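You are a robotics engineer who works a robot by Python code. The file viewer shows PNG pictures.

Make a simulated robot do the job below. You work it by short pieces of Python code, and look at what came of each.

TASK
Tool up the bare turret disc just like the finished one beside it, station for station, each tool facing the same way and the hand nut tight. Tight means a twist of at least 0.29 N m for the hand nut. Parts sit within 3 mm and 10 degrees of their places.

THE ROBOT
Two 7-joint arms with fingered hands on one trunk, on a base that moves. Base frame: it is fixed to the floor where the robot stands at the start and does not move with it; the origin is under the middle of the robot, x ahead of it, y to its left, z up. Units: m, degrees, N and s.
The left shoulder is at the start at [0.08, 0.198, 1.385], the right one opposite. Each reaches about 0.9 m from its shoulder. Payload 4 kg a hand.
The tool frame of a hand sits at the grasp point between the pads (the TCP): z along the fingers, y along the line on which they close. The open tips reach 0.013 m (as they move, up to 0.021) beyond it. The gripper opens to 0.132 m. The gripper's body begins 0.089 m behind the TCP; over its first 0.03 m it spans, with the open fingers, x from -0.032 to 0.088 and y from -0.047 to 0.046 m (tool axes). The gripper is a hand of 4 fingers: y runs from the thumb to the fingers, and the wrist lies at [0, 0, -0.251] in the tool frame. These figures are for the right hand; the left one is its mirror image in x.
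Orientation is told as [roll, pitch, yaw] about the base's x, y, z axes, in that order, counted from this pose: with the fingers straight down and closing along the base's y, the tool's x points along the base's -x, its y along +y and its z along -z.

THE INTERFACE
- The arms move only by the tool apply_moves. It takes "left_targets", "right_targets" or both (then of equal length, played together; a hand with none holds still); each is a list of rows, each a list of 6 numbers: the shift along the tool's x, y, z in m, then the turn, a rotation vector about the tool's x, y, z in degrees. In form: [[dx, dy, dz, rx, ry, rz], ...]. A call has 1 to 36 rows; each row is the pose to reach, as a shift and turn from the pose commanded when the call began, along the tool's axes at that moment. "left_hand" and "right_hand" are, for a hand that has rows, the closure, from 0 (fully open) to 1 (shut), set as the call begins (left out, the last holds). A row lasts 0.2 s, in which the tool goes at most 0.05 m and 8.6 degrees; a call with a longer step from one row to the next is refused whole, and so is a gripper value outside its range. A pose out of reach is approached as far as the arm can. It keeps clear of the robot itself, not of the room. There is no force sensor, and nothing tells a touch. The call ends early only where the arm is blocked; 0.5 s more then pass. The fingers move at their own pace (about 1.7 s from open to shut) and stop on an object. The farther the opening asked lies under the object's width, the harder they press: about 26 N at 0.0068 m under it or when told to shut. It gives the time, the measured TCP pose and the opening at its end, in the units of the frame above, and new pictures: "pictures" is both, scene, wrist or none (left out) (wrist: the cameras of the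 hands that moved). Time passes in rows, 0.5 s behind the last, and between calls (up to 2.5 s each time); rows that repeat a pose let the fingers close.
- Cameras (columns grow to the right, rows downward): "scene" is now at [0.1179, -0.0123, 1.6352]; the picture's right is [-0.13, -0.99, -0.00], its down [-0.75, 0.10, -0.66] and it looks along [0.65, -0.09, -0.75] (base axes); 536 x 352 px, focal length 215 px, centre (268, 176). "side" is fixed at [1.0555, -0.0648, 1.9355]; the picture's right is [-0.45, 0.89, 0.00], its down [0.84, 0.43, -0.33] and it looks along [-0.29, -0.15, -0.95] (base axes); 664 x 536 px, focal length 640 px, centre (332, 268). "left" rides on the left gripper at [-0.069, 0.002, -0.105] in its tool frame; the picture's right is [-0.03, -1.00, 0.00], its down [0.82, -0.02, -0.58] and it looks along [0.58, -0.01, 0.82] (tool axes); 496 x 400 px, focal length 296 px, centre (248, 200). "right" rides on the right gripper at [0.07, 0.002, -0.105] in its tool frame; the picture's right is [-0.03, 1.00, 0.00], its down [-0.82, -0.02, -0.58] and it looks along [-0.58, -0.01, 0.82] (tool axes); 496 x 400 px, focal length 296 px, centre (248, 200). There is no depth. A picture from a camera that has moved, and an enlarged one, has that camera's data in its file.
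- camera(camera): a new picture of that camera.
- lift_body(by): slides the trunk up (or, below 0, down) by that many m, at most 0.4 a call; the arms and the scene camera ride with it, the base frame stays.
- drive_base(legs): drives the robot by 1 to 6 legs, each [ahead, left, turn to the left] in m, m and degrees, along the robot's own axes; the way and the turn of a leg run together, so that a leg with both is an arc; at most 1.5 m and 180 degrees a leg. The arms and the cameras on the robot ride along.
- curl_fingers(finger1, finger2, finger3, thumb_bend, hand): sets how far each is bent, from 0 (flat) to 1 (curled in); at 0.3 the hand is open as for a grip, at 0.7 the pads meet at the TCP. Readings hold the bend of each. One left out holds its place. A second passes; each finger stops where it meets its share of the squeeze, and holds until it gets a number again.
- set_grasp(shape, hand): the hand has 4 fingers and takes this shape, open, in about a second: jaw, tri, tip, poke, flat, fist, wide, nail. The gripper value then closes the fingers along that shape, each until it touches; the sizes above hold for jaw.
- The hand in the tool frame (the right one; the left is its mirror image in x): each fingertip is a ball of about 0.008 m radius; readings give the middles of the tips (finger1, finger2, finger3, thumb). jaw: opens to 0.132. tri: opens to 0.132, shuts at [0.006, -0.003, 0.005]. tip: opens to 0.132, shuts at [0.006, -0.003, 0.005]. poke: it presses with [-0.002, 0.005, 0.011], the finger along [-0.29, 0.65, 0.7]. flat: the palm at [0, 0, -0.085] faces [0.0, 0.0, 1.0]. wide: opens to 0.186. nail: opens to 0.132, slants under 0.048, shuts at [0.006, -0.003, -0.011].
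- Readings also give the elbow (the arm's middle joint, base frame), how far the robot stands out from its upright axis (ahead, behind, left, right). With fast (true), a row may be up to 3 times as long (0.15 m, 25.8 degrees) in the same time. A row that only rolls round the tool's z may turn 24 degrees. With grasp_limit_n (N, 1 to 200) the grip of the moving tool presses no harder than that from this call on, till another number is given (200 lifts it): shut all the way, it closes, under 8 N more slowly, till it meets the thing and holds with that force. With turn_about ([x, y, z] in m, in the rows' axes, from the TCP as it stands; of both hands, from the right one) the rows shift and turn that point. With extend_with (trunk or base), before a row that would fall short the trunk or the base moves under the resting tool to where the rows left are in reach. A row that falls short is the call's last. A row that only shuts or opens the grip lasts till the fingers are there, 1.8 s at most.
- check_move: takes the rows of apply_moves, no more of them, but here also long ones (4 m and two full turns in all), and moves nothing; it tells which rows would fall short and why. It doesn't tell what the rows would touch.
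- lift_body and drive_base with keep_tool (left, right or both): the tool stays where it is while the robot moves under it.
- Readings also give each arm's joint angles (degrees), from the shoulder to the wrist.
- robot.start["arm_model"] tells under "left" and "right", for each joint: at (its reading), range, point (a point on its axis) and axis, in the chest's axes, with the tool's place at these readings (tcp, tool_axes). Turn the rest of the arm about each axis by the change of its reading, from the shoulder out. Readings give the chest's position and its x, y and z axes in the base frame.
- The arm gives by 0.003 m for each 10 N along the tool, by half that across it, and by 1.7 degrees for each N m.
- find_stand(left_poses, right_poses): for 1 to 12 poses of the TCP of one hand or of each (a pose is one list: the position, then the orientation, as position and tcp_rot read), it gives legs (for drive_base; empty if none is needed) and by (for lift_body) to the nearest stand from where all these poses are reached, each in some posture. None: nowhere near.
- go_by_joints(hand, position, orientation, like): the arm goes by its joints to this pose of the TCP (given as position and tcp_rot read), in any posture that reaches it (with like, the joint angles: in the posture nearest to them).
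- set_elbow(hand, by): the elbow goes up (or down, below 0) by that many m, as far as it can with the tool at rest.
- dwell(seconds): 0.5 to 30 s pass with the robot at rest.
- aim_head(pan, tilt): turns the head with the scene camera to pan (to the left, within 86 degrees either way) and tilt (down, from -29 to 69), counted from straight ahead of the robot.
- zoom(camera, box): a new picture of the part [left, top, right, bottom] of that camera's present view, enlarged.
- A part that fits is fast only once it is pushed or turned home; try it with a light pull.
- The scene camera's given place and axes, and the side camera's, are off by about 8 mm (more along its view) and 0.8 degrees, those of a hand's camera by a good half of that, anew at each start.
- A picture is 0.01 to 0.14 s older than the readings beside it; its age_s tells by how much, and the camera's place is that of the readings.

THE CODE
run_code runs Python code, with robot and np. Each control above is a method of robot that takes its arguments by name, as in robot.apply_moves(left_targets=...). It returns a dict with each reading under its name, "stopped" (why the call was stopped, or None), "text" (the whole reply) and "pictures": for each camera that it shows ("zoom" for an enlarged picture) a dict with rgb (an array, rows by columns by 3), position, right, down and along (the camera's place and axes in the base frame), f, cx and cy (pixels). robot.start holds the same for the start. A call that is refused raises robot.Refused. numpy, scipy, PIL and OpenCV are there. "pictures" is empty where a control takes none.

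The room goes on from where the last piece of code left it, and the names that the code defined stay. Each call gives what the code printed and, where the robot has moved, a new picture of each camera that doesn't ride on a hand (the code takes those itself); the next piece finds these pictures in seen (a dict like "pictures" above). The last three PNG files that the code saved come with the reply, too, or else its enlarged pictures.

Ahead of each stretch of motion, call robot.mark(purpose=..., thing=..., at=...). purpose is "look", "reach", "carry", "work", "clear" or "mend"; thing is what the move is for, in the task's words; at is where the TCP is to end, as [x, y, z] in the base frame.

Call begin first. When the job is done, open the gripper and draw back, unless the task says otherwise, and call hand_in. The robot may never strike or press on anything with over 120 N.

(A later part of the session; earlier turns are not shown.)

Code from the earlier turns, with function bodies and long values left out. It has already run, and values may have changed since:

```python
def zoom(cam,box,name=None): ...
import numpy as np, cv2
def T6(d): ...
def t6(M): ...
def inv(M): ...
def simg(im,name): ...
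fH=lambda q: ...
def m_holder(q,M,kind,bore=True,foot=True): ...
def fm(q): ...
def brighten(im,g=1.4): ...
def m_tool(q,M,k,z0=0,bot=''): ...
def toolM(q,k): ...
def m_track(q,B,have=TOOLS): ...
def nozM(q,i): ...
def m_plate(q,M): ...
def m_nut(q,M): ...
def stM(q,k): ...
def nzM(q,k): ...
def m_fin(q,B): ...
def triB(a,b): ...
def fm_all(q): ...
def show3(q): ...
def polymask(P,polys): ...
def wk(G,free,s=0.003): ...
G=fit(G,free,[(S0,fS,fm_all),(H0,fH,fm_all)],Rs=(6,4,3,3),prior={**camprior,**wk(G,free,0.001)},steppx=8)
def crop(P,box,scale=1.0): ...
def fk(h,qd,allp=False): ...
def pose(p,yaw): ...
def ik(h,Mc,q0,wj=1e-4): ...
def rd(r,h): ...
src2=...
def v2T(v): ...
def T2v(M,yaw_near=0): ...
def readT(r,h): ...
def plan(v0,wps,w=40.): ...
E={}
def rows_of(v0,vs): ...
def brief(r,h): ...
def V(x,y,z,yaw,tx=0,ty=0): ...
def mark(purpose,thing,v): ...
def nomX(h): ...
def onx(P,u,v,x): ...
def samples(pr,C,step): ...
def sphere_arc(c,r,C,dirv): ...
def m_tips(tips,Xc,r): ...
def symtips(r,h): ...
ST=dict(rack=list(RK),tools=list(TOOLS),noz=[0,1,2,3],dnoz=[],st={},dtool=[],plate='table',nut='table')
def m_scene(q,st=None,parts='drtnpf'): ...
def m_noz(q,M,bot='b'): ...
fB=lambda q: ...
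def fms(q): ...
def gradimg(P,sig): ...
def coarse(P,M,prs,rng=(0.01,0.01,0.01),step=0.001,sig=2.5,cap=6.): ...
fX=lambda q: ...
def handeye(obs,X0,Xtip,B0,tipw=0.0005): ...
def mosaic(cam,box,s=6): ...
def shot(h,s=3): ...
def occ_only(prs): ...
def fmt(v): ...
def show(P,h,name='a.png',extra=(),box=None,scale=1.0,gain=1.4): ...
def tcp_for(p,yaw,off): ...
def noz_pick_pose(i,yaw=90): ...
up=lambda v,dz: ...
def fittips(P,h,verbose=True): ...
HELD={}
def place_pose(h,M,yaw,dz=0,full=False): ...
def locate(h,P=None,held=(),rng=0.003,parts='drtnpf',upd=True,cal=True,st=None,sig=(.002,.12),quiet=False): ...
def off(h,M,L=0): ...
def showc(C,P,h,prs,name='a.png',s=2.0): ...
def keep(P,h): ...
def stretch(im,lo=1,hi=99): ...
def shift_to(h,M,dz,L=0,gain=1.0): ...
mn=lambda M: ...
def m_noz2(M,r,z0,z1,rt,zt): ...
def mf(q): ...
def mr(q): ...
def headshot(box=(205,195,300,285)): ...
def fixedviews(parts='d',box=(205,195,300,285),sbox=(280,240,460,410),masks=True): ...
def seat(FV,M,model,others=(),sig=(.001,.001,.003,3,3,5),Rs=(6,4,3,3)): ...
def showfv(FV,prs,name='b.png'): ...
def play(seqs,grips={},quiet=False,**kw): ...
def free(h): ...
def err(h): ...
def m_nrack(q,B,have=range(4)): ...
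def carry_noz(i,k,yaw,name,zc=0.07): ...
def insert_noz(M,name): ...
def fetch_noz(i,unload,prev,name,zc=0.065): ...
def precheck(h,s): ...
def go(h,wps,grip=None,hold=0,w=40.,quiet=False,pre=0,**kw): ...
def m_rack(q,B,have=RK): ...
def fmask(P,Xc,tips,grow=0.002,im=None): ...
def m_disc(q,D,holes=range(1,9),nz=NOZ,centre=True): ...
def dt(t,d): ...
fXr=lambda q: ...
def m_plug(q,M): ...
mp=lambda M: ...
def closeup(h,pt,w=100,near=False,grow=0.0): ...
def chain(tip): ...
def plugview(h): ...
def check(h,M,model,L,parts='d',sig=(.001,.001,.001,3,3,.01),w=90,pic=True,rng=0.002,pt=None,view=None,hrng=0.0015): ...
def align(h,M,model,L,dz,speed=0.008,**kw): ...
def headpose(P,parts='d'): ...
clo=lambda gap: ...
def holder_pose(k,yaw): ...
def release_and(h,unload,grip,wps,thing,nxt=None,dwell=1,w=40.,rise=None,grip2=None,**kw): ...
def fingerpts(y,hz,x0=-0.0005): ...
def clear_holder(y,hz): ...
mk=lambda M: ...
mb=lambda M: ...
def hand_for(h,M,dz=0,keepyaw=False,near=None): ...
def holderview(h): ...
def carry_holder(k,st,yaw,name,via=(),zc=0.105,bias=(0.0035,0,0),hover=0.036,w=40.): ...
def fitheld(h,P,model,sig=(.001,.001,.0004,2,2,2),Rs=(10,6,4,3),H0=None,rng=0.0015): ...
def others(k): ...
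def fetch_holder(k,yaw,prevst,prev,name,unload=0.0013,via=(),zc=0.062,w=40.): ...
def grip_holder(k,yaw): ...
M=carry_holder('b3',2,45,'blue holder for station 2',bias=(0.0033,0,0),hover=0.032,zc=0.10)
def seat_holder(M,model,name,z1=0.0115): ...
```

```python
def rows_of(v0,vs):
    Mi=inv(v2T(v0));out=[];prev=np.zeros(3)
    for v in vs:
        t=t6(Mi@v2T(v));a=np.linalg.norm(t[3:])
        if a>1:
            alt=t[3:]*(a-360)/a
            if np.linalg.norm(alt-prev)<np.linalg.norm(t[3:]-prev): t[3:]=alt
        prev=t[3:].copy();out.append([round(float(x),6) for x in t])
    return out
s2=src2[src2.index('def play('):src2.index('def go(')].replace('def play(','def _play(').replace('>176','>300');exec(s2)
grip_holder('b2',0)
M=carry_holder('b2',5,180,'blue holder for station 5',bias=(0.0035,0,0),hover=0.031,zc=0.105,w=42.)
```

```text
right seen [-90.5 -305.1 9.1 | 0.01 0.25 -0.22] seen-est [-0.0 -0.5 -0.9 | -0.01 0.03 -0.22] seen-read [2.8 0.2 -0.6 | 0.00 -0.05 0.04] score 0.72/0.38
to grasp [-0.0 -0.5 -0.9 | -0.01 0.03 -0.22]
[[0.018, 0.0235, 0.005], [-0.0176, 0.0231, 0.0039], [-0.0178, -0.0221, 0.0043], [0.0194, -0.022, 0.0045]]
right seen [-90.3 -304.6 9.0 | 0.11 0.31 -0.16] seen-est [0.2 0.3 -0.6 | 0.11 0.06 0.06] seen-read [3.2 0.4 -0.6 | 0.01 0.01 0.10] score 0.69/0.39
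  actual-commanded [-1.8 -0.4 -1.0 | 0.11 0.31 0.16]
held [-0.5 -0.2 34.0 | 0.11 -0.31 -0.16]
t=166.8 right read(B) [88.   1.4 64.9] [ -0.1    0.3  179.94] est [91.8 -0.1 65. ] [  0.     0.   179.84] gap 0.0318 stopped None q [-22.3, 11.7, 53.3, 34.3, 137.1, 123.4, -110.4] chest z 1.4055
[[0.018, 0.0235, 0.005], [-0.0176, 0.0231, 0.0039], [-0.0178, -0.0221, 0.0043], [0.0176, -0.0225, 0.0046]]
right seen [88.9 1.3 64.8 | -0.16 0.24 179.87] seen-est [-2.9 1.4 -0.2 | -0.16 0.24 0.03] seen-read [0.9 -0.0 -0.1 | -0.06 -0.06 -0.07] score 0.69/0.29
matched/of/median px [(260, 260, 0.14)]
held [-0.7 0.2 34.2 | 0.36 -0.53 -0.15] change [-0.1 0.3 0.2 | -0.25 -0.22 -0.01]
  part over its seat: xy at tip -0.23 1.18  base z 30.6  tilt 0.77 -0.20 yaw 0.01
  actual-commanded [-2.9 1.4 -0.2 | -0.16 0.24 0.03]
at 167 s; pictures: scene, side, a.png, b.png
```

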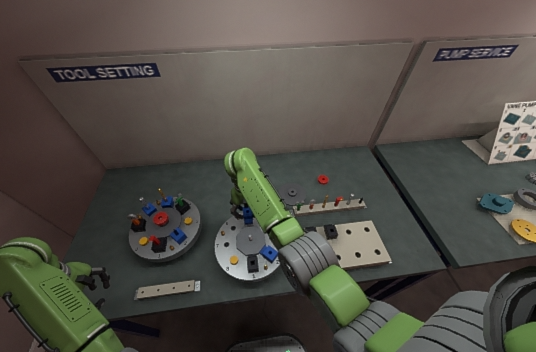

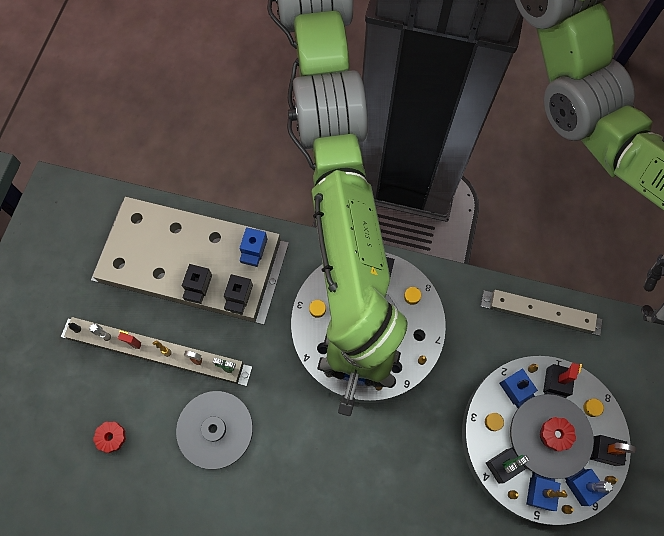

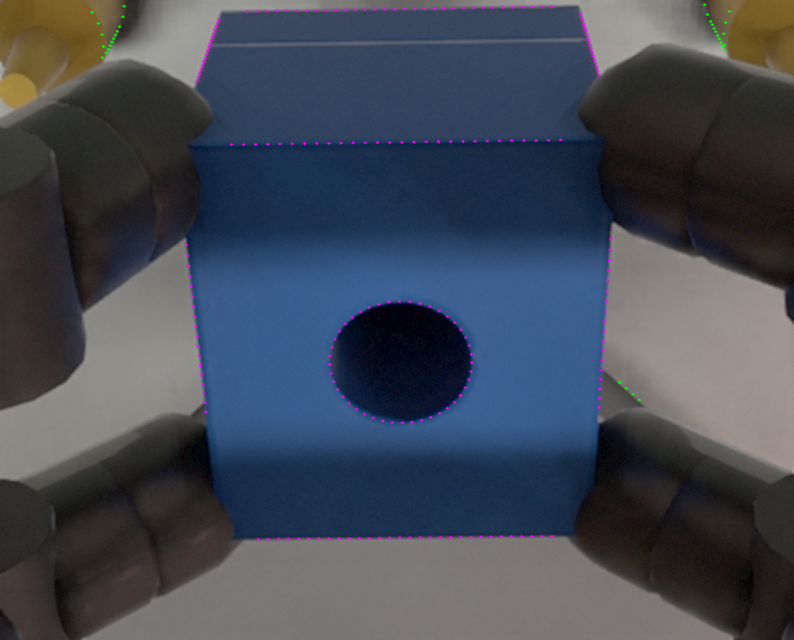

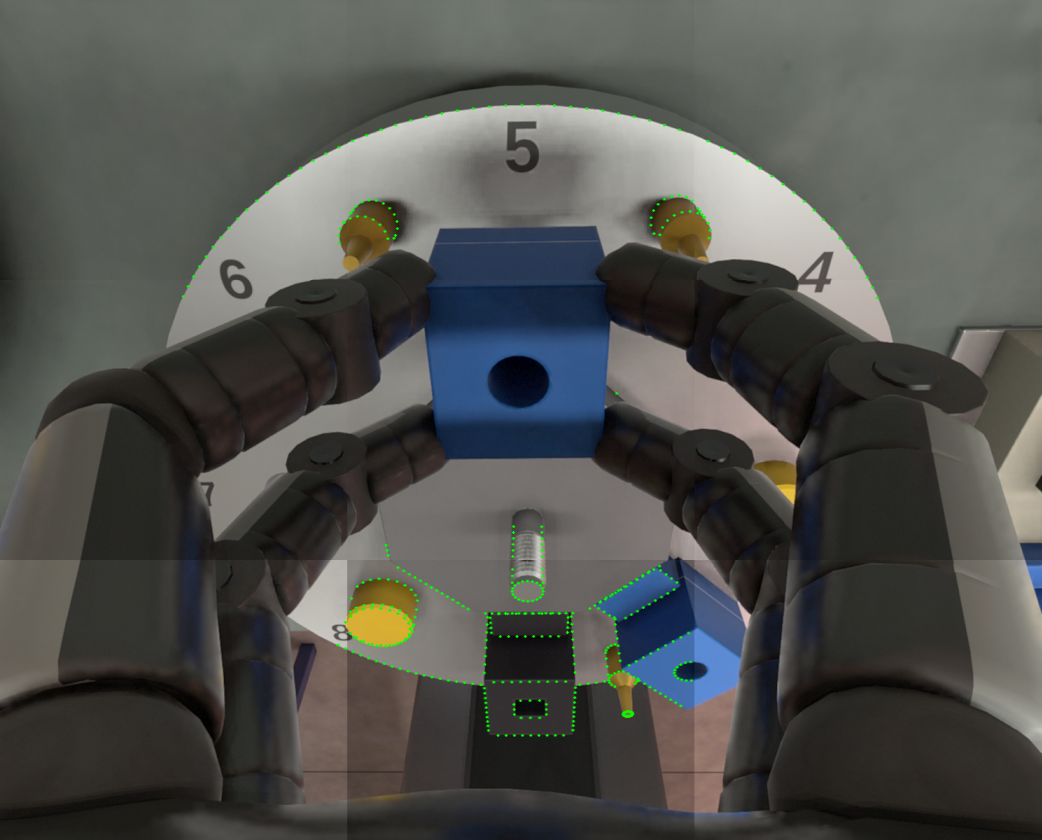

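```python
d=align('right',M,mb,0.02,0.026,speed=0.012,sig=(.001,.001,.001,1.5,1.5,1),view=holderview,hrng=0)
Hh=dict(zoom('scene',[203,185,293,244]))
simg(brighten(crop(Hh,[170,60,370,260],4)['rgb'],1.5),'c.png')
if np.hypot(*d[:2])<0.0008: seat_holder(M,mb,'blue holder for station 5')
```

```text
right seen [88.6 -0.0 60.1 | -0.16 0.26 179.84] seen-est [-0.4 -0.2 -0.1 | 0.00 0.02 -0.02] seen-read [1.1 0.1 0.7 | -0.06 -0.04 0.01] score 0.70/0.50
matched/of/median px [(260, 260, 0.14)]
held [-0.7 0.2 34.2 | 0.36 -0.56 -0.12] change [-0.0 -0.0 0.0 | -0.00 -0.02 -0.03]
  part over its seat: xy at tip -0.40 -0.23  base z 25.9  tilt 0.81 -0.21 yaw -0.04
  actual-commanded [-3.3 1.2 -0.4 | -0.16 0.26 0.01]
right seen [88.7 -0.0 45.1 | -0.14 0.22 179.87] seen-est [-0.3 -0.2 -0.6 | 0.02 -0.03 0.02] seen-read [1.0 0.9 -0.1 | -0.04 -0.08 -0.07] score 0.70/0.48
matched/of/median px [(260, 260, 0.2)]
held [-0.8 0.2 34.3 | 0.37 -0.73 -0.13] change [-0.1 -0.0 0.1 | -0.01 -0.17 0.01]
  part over its seat: xy at tip -0.43 -0.18  base z 10.8  tilt 0.95 -0.23 yaw -0.00
  actual-commanded [-3.6 0.9 -1.0 | -0.14 0.22 0.03]
right seen [88.9 0.4 34.5 | -0.15 0.25 179.82] seen-est [0.0 0.1 1.7 | -0.01 0.03 -0.04] seen-read [0.7 -0.1 0.6 | -0.05 -0.05 -0.01] score 0.69/0.35
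matched/of/median px [(254, 255, 0.33)]
held [-0.3 0.3 33.6 | 0.15 -0.31 -0.07] change [0.5 0.1 -0.7 | 0.21 0.42 -0.06]
  part over its seat: xy at tip 0.57 -0.03  base z 0.9  tilt 0.56 -0.00 yaw -0.10
  actual-commanded [-3.6 1.0 0.8 | -0.15 0.25 -0.01]
at 171 s; pictures: scene, side, c.png, a.png, b.png
```

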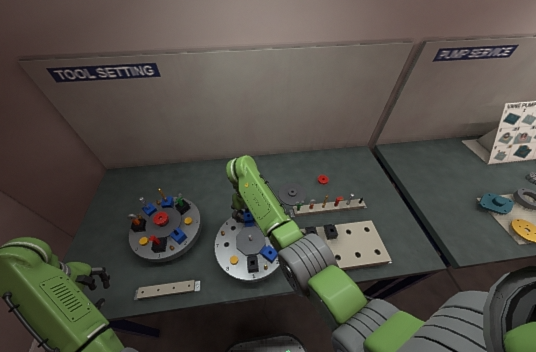

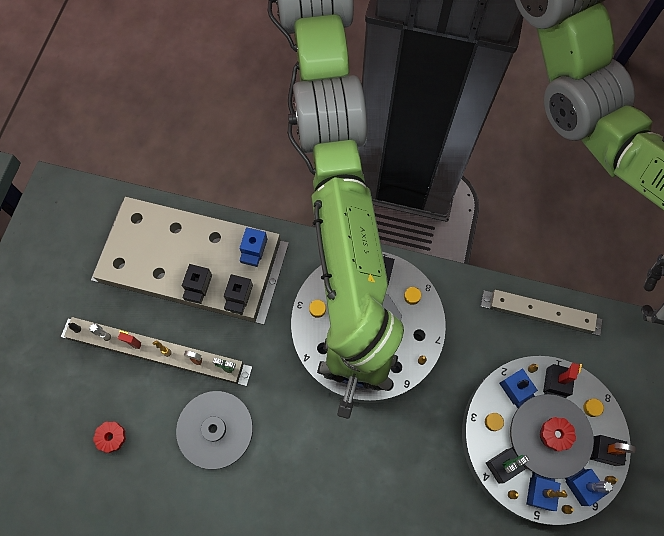

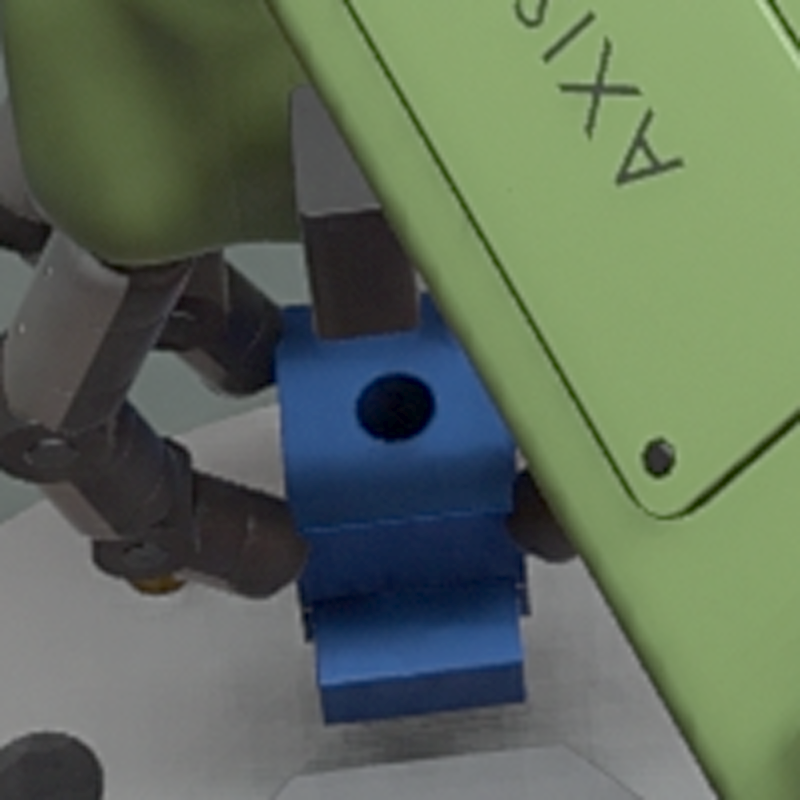

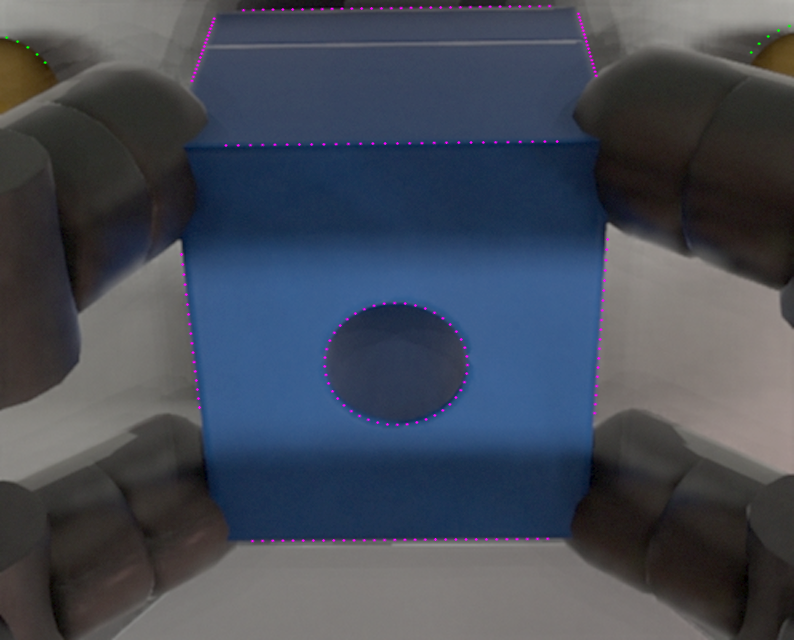

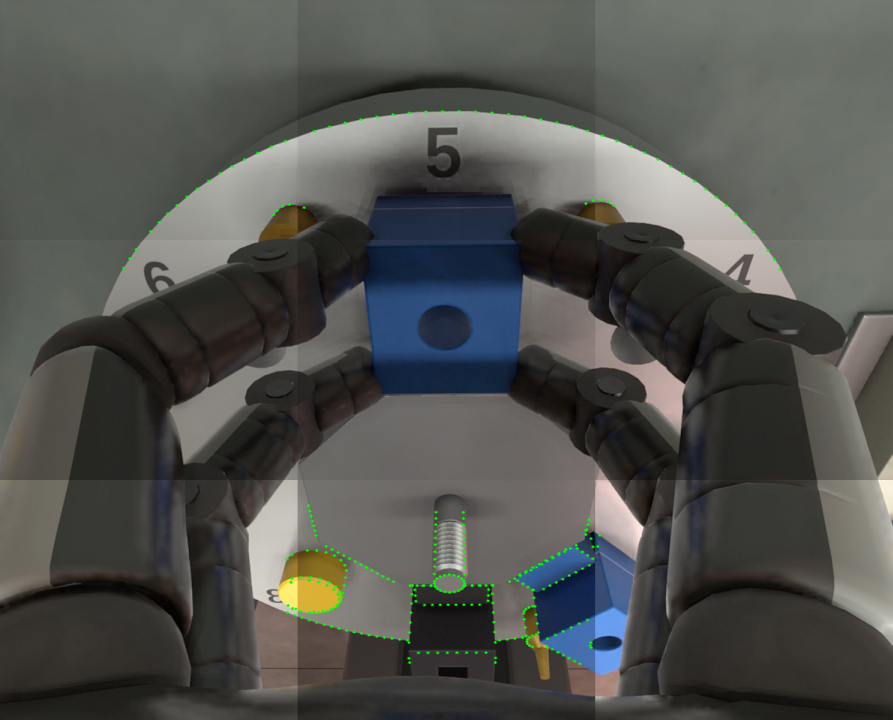

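```python
fetch_holder('b1',180,5,'blue holder for station 5','blue holder for station 6',unload=0.0015,zc=0.066)
```

```text
t=174.9 right read(B) [ -93.8 -230.    22.9] [ -0.1    0.3  179.84] est [ -90.4 -229.8   23. ] [  0.   0. 180.] gap 0.0466 stopped None q [7.3, -48.7, 76.9, 71.2, 136.8, 123.9, -140.2] chest z 1.4004
matched/of/median px [(316, 317, 0.66)]
right seen [-91.6 -230.7 22.8 | -0.04 0.22 179.81] seen-est [-1.2 -0.9 -0.2 | -0.04 0.22 -0.19] seen-read [2.2 -0.6 -0.1 | 0.06 -0.08 -0.03] score 0.70/0.23
  actual-commanded [-1.2 -0.9 -0.2 | -0.04 0.22 -0.19]
matched/of/median px [(846, 853, 0.29)]
matched/of/median px [(1465, 1477, 0.22)]
matched/of/median px [(174, 174, 0.24), (421, 421, 0.12)]
  off its seat by [-0.3 -0.1 0.2 | -0.04 0.30 0.04]
at 175 s; pictures: scene, side, a.png, b.png
```

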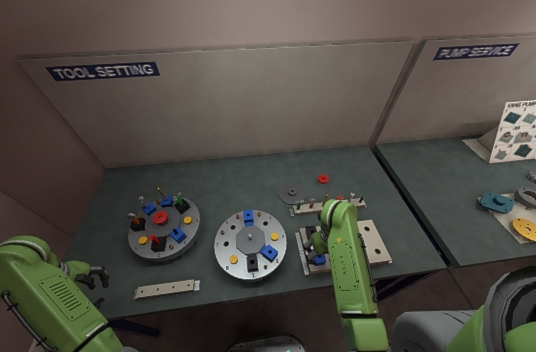

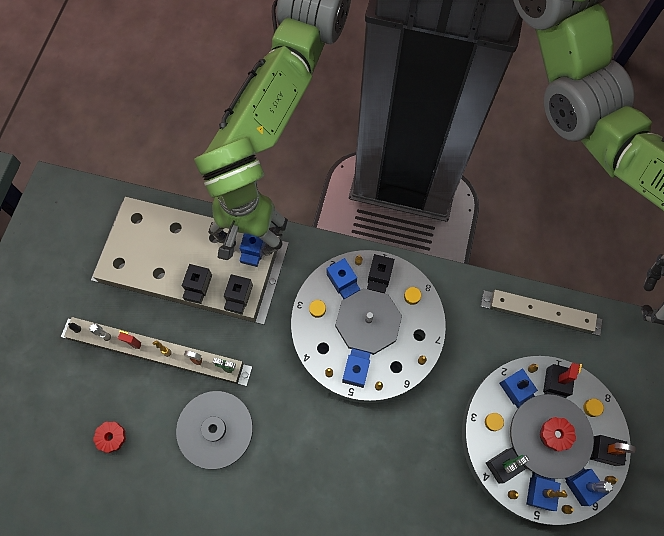

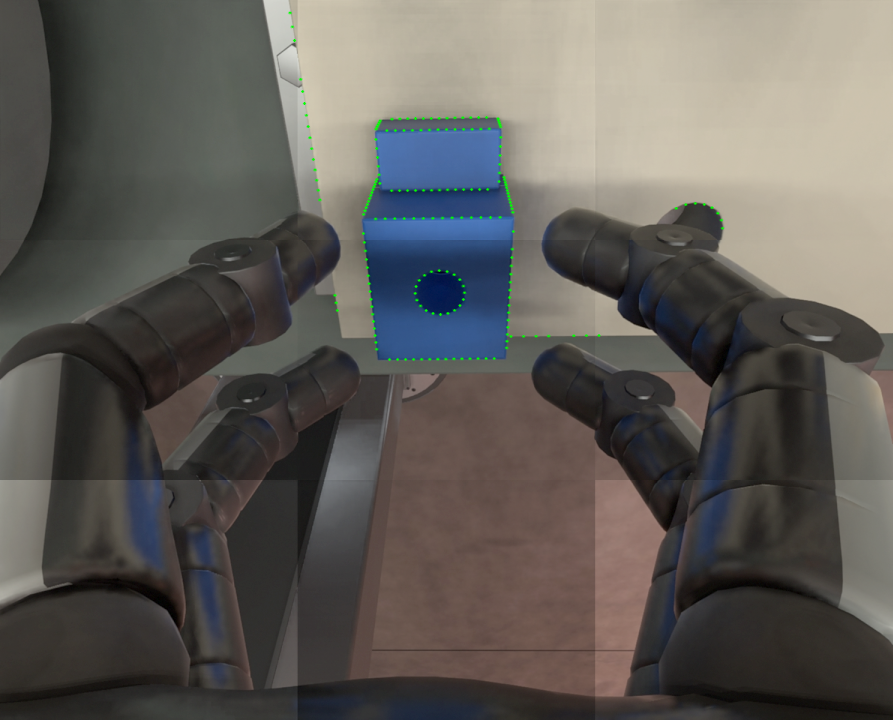

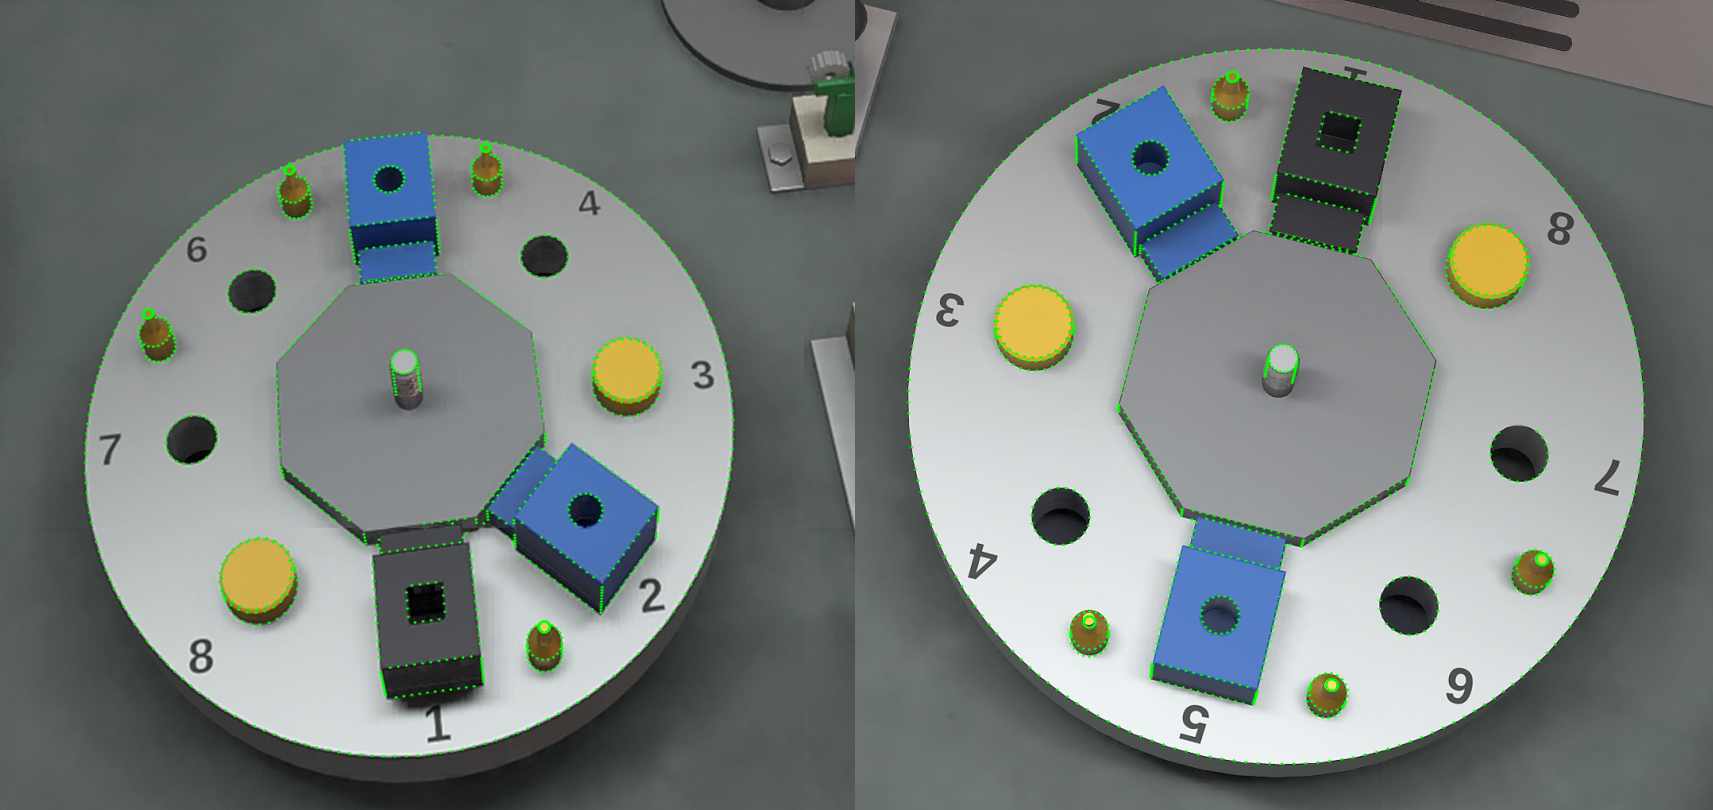

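```python
def carry_holder(k,st,yaw,name,via=(),zc=0.105,bias=(0.0035,0,0),hover=0.036,w=40.,z1=0.085):
    M=stM(G,st);free('right');e=E['right'].copy()
    tg=hand_for('right',M,hover,near=yaw);tg[3:5]=0;tg[:3]+=bias;hi=tg.copy();hi[2]=zc
    mark('carry',name,hand_for('right',M,0,near=yaw))
    r=go('right',[(up(e,0.028),0.05),(V(e[0],e[1],z1,e[5]),0.15,0.02)]+list(via)+[(hi,0.22,0.015),(tg,0.06)],w=w)
    ST['rack'].remove(k);print(r['right_fingertips'])
    P,C,d=check('right',M,mk if k[0]=='k' else mb,0.02,sig=(.001,.001,.001,1.5,1.5,1),view=holderview,rng=0.005);err('right');show(P,'right','b.png',scale=0.7)
    return M,d
grip_holder('b1',180)
M,d=carry_holder('b1',6,45,'blue holder for station 6',via=[(V(-0.03,-0.12,0.125,135),0.22,0.05)],bias=(0.0037,-0.0008,0),hover=0.031,zc=0.122,w=42.,z1=0.075)
```

```text
right seen [-91.5 -229.8 10.0 | -0.06 0.37 180.41] seen-est [-1.1 -0.0 0.0 | -0.02 0.15 0.41] seen-read [2.9 0.2 -0.7 | 0.04 -0.03 -0.03] score 0.69/0.36
to grasp [-1.1 -0.0 0.0 | -0.02 0.15 0.41]
[[0.0182, 0.0235, 0.0046], [-0.0181, 0.0233, 0.0042], [-0.0182, -0.0221, 0.0051], [0.0183, -0.0218, 0.0049]]
right seen [-90.6 -229.1 9.9 | -0.07 0.22 180.32] seen-est [0.3 0.7 -0.1 | -0.01 -0.14 -0.09] seen-read [1.6 -1.6 -0.4 | 0.03 -0.08 -0.02] score 0.70/0.37
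  actual-commanded [-2.1 -0.2 -0.3 | -0.07 0.22 0.13]
held [0.8 0.6 34.9 | -0.35 0.12 -179.69]
t=184.1 right read(B) [61.9 61.8 65.2] [-0.    0.28 45.54] est [66.8 61.4 65.9] [ 0.    0.   45.31] gap 0.0309 stopped None q [-29.7, 23.1, 22.5, 61.8, 128.1, 137.4, 22.3] chest z 1.4057
[[0.0182, 0.0235, 0.0046], [-0.0181, 0.0233, 0.0042], [-0.0182, -0.0221, 0.0051], [0.0183, -0.0218, 0.0049]]
right seen [62.6 63.0 65.0 | -0.03 0.29 45.52] seen-est [-4.2 1.7 -0.9 | -0.03 0.29 0.21] seen-read [0.7 1.2 -0.2 | -0.02 0.00 -0.02] score 0.70/0.21
matched/of/median px [(268, 269, 0.22)]
held [0.3 0.6 35.4 | 1.01 0.14 -179.74] change [-0.5 -0.1 0.5 | 0.01 0.87 0.05]
  part over its seat: xy at tip -0.32 1.12  base z 29.6  tilt -0.23 -0.37 yaw 0.26
  actual-commanded [-4.2 1.7 -0.9 | -0.03 0.29 0.21]
at 184 s; pictures: scene, side, a.png, b.png
```

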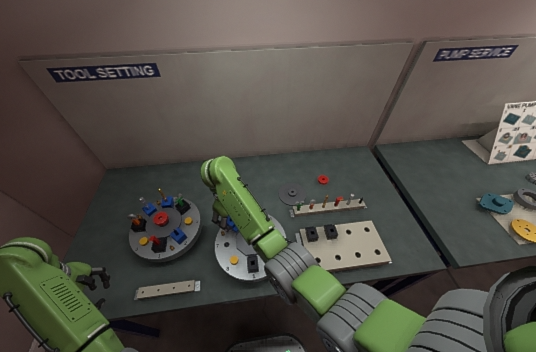

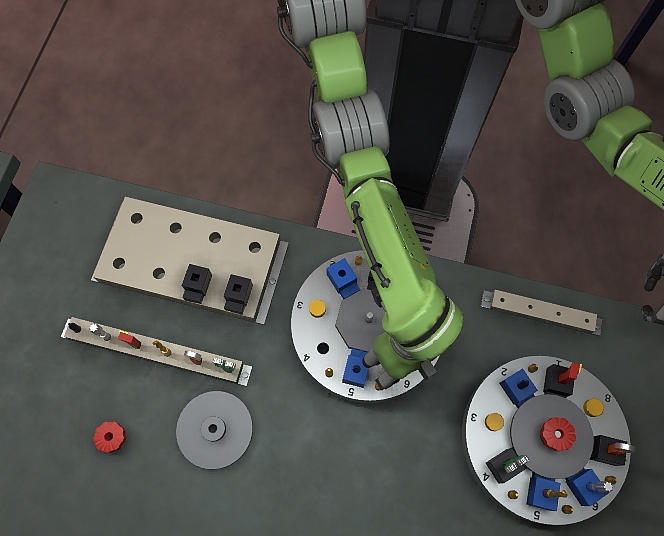

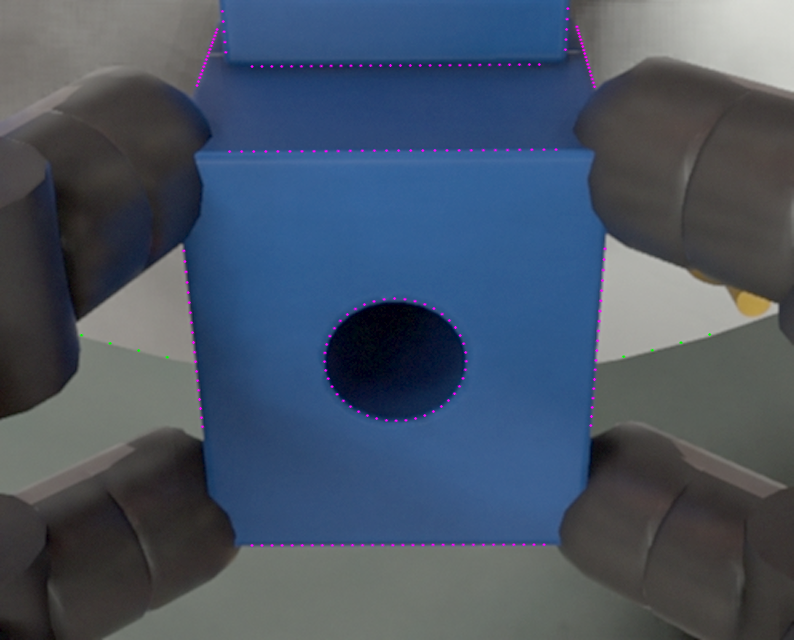

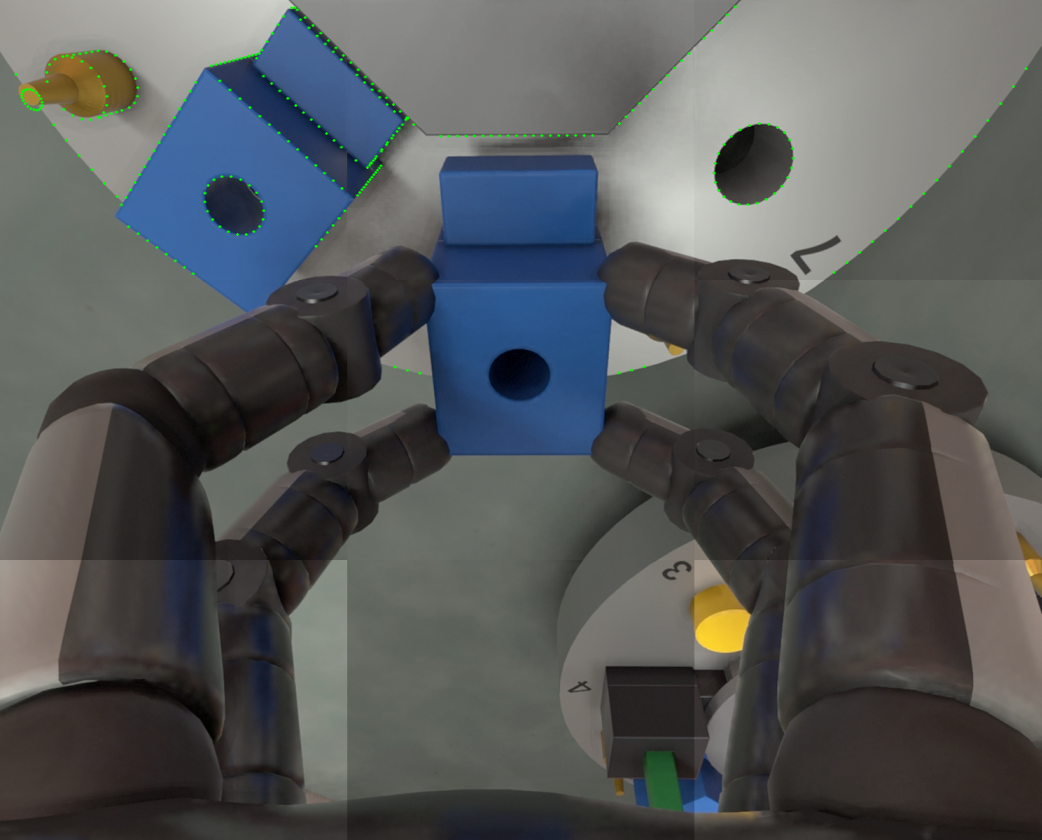

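```python
d=align('right',M,mb,0.02,0.025,speed=0.012,sig=(.001,.001,.001,1.5,1.5,1),view=holderview,hrng=0)
if np.hypot(*d[:2])<0.0008: seat_holder(M,mb,'blue holder for station 6')
```

```text
right seen [62.9 61.9 60.5 | 0.01 0.23 45.54] seen-est [0.0 0.0 0.1 | 0.04 -0.06 0.02] seen-read [0.4 0.1 -0.8 | -0.05 0.01 0.00] score 0.73/0.40
matched/of/median px [(268, 268, 0.17)]
held [0.2 0.8 35.4 | 1.43 -0.40 -179.88] change [-0.1 0.2 -0.0 | -0.35 0.27 0.14]
  part over its seat: xy at tip 0.02 0.44  base z 25.1  tilt -0.23 -0.84 yaw 0.42
  actual-commanded [-4.2 1.7 -0.8 | 0.01 0.23 0.23]
right seen [62.9 61.3 47.2 | 0.16 0.23 45.50] seen-est [-0.0 -0.2 0.3 | 0.15 0.01 -0.04] seen-read [0.2 -0.2 -0.1 | -0.05 0.02 0.07] score 0.73/0.40
matched/of/median px [(265, 269, 0.38)]
held [0.5 0.8 34.8 | 1.28 -0.44 -179.83] change [0.3 0.0 -0.6 | -0.03 -0.10 -0.05]
  part over its seat: xy at tip -0.26 -0.34  base z 12.4  tilt -0.14 -0.94 yaw 0.34
  actual-commanded [-4.3 1.4 -0.4 | 0.16 0.23 0.19]
right seen [62.9 61.7 35.4 | 0.06 0.17 45.47] seen-est [-0.3 -0.2 2.1 | -0.10 -0.06 -0.03] seen-read [1.4 -0.6 0.6 | -0.08 0.03 0.04] score 0.73/0.28
matched/of/median px [(270, 271, 0.31)]
held [0.4 0.4 35.0 | 0.96 0.70 -179.62] change [-0.1 -0.3 0.2 | 0.73 -0.20 -0.21]
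  part over its seat: xy at tip 0.02 -0.42  base z 0.4  tilt -0.58 -0.18 yaw 0.10
  actual-commanded [-4.7 1.3 1.7 | 0.06 0.17 0.16]
at 188 s; pictures: scene, side, a.png, b.png
```

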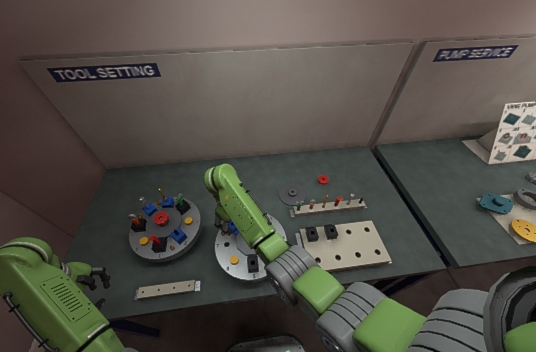

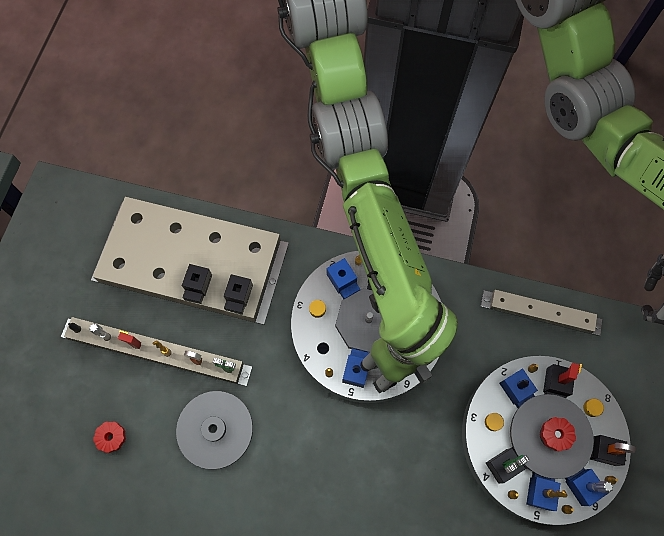

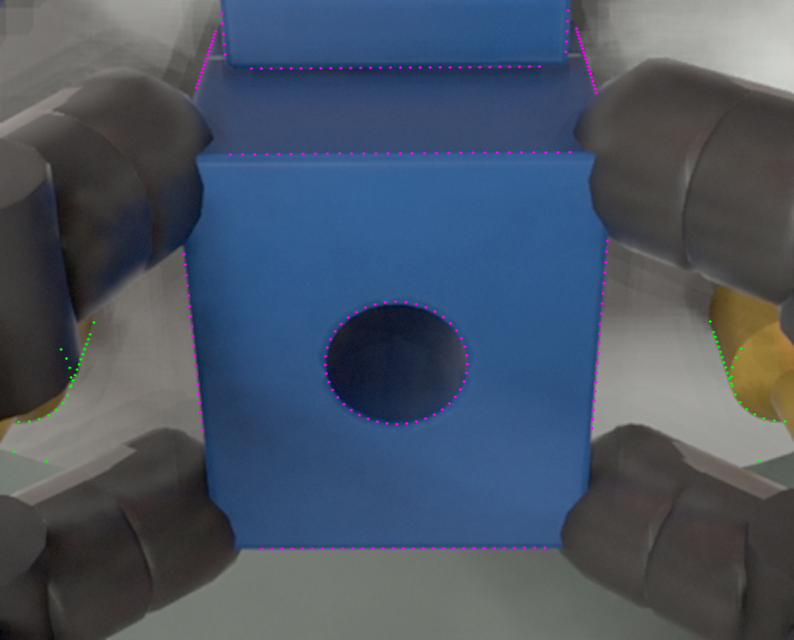

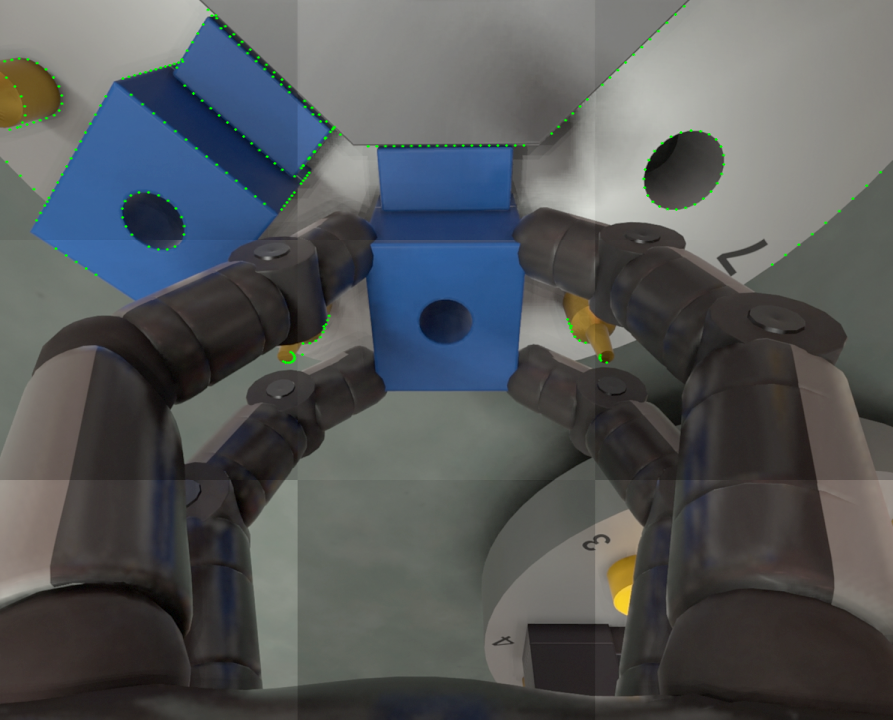

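```python
fetch_holder('k2',0,6,'blue holder for station 6','black holder for station 4',unload=0.002,zc=0.066)
```

```text
t=193.3 right read(B) [  -4.5 -303.3   22.5] [-0.2   0.2   0.34] est [  -0.5 -304.7   23. ] [0. 0. 0.] gap 0.0465 stopped None q [16.2, -3.9, 29.9, 84.0, 124.2, 142.2, 18.0] chest z 1.4053
matched/of/median px [(350, 352, 0.33)]
right seen [-2.7 -303.4 23.0 | -0.19 0.11 0.31] seen-est [-2.2 1.3 -0.0 | -0.19 0.11 0.31] seen-read [1.8 -0.1 0.5 | 0.01 -0.09 -0.03] score 0.70/0.21
  actual-commanded [-2.2 1.3 -0.0 | -0.19 0.11 0.31]
matched/of/median px [(917, 920, 0.31)]
matched/of/median px [(1628, 1639, 0.24)]
matched/of/median px [(219, 222, 0.22), (532, 532, 0.22)]
  off its seat by [0.3 0.1 -0.0 | 0.12 0.27 0.06]
at 193 s; pictures: scene, side, a.png, b.png
```

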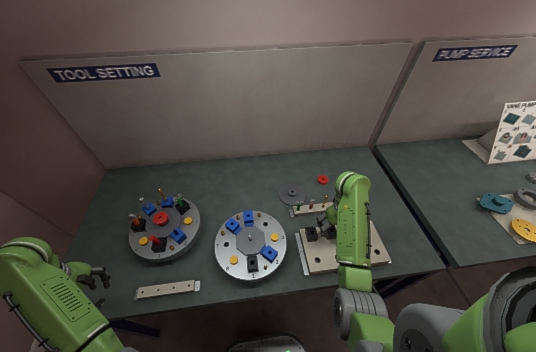

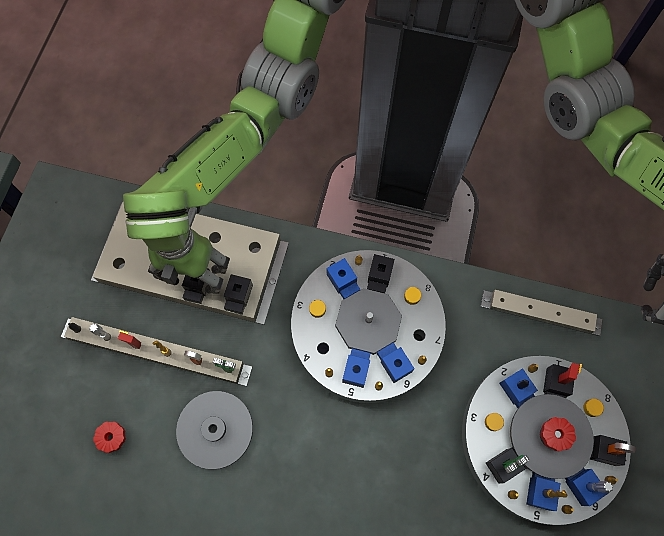

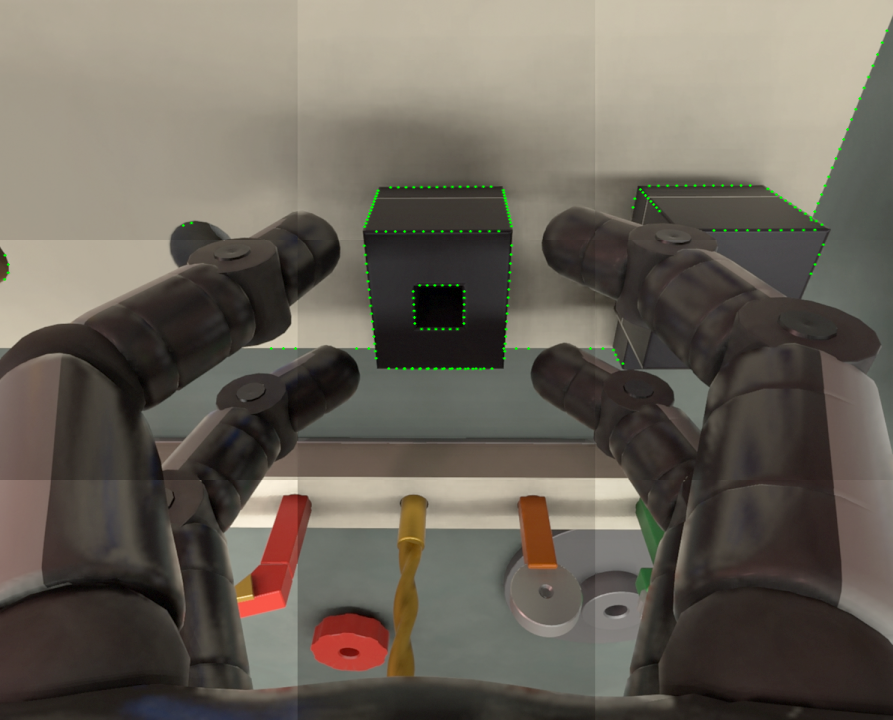

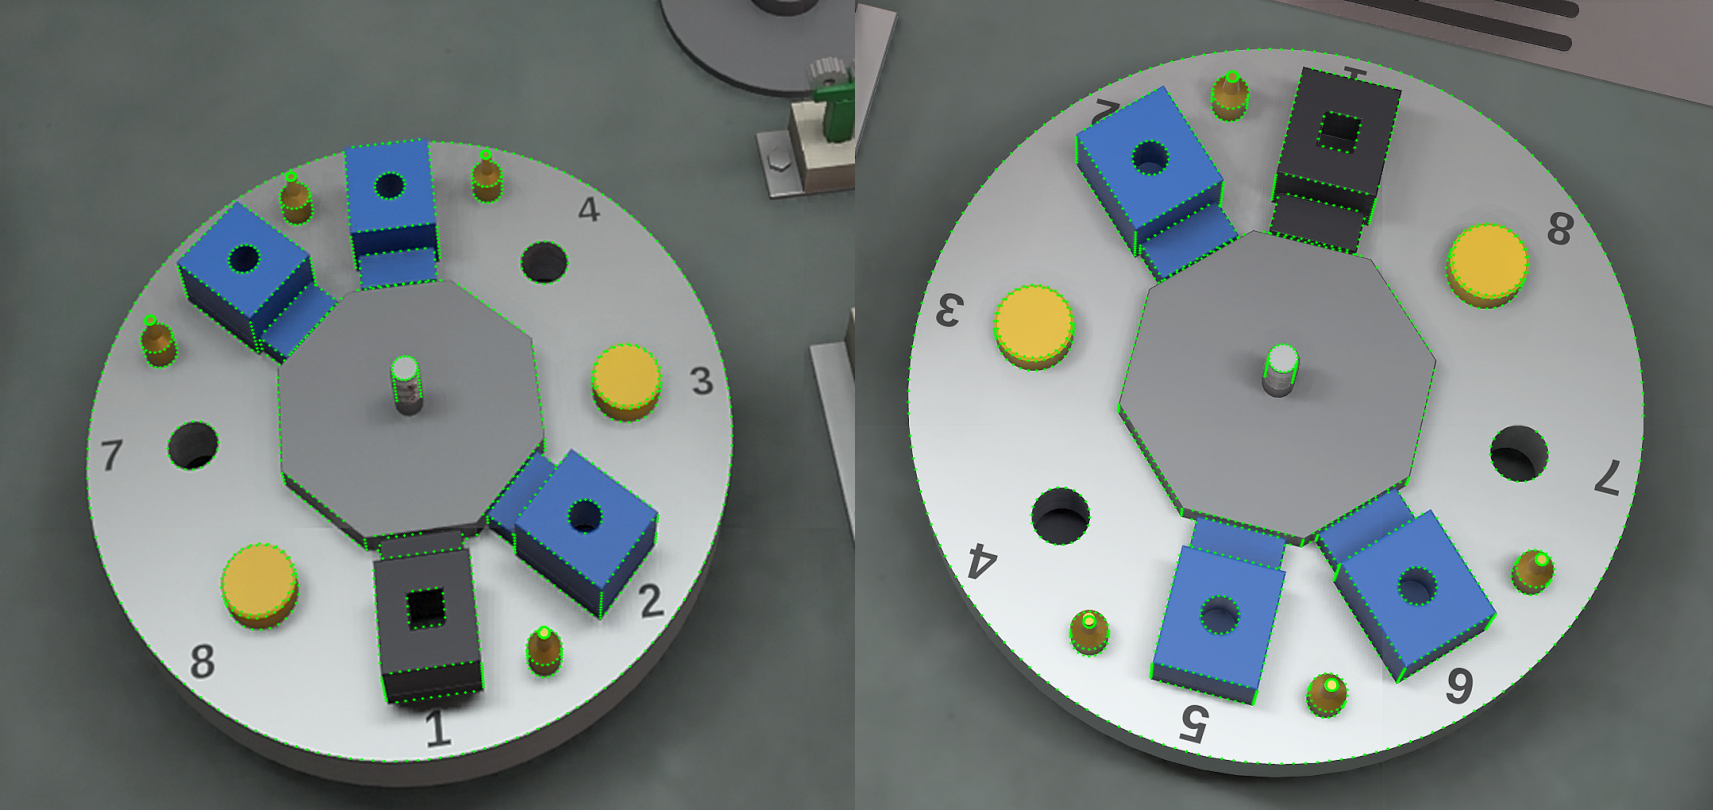

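```python
grip_holder('k2',0)
M,d=carry_holder('k2',4,135,'black holder for station 4',bias=(0.0033,-0.001,0),hover=0.031,zc=0.10,w=42.)
if np.hypot(*d[:2])>0.0008: d=align('right',M,mk,0.02,0.025,speed=0.012,sig=(.001,.001,.001,1.5,1.5,1),view=holderview,hrng=0)
if np.hypot(*d[:2])<0.0008: seat_holder(M,mk,'black holder for station 4')
```

```text
right seen [-0.3 -304.6 10.3 | -0.23 0.12 -0.14] seen-est [0.2 0.1 0.3 | -0.04 0.00 -0.14] seen-read [1.8 0.6 -0.3 | -0.03 0.01 0.12] score 0.69/0.34
to grasp [0.2 0.1 0.3 | -0.04 0.00 -0.14]
[[0.0175, 0.0224, 0.0045], [-0.0175, 0.0228, 0.0037], [-0.0179, -0.0227, 0.0059], [0.0175, -0.0225, 0.0032]]
right seen [0.1 -304.6 8.9 | -0.25 0.10 -0.13] seen-est [0.4 0.0 -1.3 | -0.02 -0.01 0.01] seen-read [1.7 0.6 0.2 | -0.05 0.00 0.13] score 0.67/0.35
  actual-commanded [-1.6 1.3 -1.1 | -0.25 0.10 0.18]
held [0.0 0.1 33.9 | -0.25 -0.10 -0.14]
t=202.0 right read(B) [ 61.2 -62.2  63.9] [ -0.07   0.21 134.94] est [ 65.3 -63.1  64.9] [  0.     0.   134.86] gap 0.0322 stopped None q [-16.4, 0.9, 52.3, 52.7, 129.9, 134.5, -78.4] chest z 1.4067
[[0.0175, 0.0224, 0.0045], [-0.0175, 0.0228, 0.0037], [-0.0179, -0.0227, 0.0059], [0.0175, -0.0225, 0.0032]]
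right seen [62.9 -61.6 63.8 | -0.17 0.20 134.93] seen-est [-2.5 1.6 -1.1 | -0.17 0.20 0.07] seen-read [1.6 0.7 -0.1 | -0.10 -0.01 -0.01] score 0.64/0.29
matched/of/median px [(267, 267, 0.27)]
held [-0.2 -0.2 34.5 | 0.19 -0.06 -0.41] change [-0.2 -0.3 0.5 | -0.43 0.05 0.27]
  part over its seat: xy at tip 0.61 0.80  base z 29.3  tilt 0.11 0.00 yaw 0.34
  actual-commanded [-2.5 1.6 -1.1 | -0.17 0.20 0.07]
right seen [61.6 -62.9 61.2 | -0.09 0.05 134.90] seen-est [-0.7 -0.5 1.7 | 0.09 -0.15 -0.03] seen-read [1.2 -0.1 -0.6 | -0.09 0.05 -0.04] score 0.65/0.39
matched/of/median px [(272, 272, 0.23)]
held [-0.2 -0.4 34.4 | 0.47 -0.08 -0.36] change [-0.0 -0.2 -0.0 | -0.29 -0.02 -0.05]
  part over its seat: xy at tip -0.37 -0.21  base z 26.7  tilt -0.23 -0.31 yaw 0.26
  actual-commanded [-3.2 1.0 0.6 | -0.09 0.05 0.04]
right seen [62.0 -62.6 44.9 | -0.12 0.20 134.88] seen-est [0.0 0.0 -1.1 | -0.03 0.15 -0.02] seen-read [1.8 0.9 0.0 | -0.12 0.06 -0.06] score 0.66/0.44
matched/of/median px [(272, 275, 0.26)]
held [-0.4 -0.3 34.7 | 0.41 -0.30 -0.43] change [-0.2 0.1 0.3 | 0.06 -0.22 0.07]
  part over its seat: xy at tip -0.39 0.12  base z 10.2  tilt 0.12 -0.38 yaw 0.31
  actual-commanded [-3.2 1.1 -0.5 | -0.12 0.20 0.02]
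right seen [62.1 -62.5 34.3 | -0.10 0.22 134.88] seen-est [-0.3 0.1 1.1 | 0.02 0.02 -0.01] seen-read [1.5 0.3 -0.6 | -0.10 0.08 -0.06] score 0.64/0.33
matched/of/median px [(279, 280, 0.49)]
held [-0.2 -0.1 34.2 | 0.14 -0.22 -0.63] change [0.2 0.2 -0.5 | 0.28 0.08 0.20]
  part over its seat: xy at tip -0.30 -0.19  base z 0.1  tilt 0.28 -0.15 yaw 0.50
  actual-commanded [-3.5 1.1 0.6 | -0.10 0.22 0.02]
at 206 s; pictures: scene, side, a.png, b.png
```

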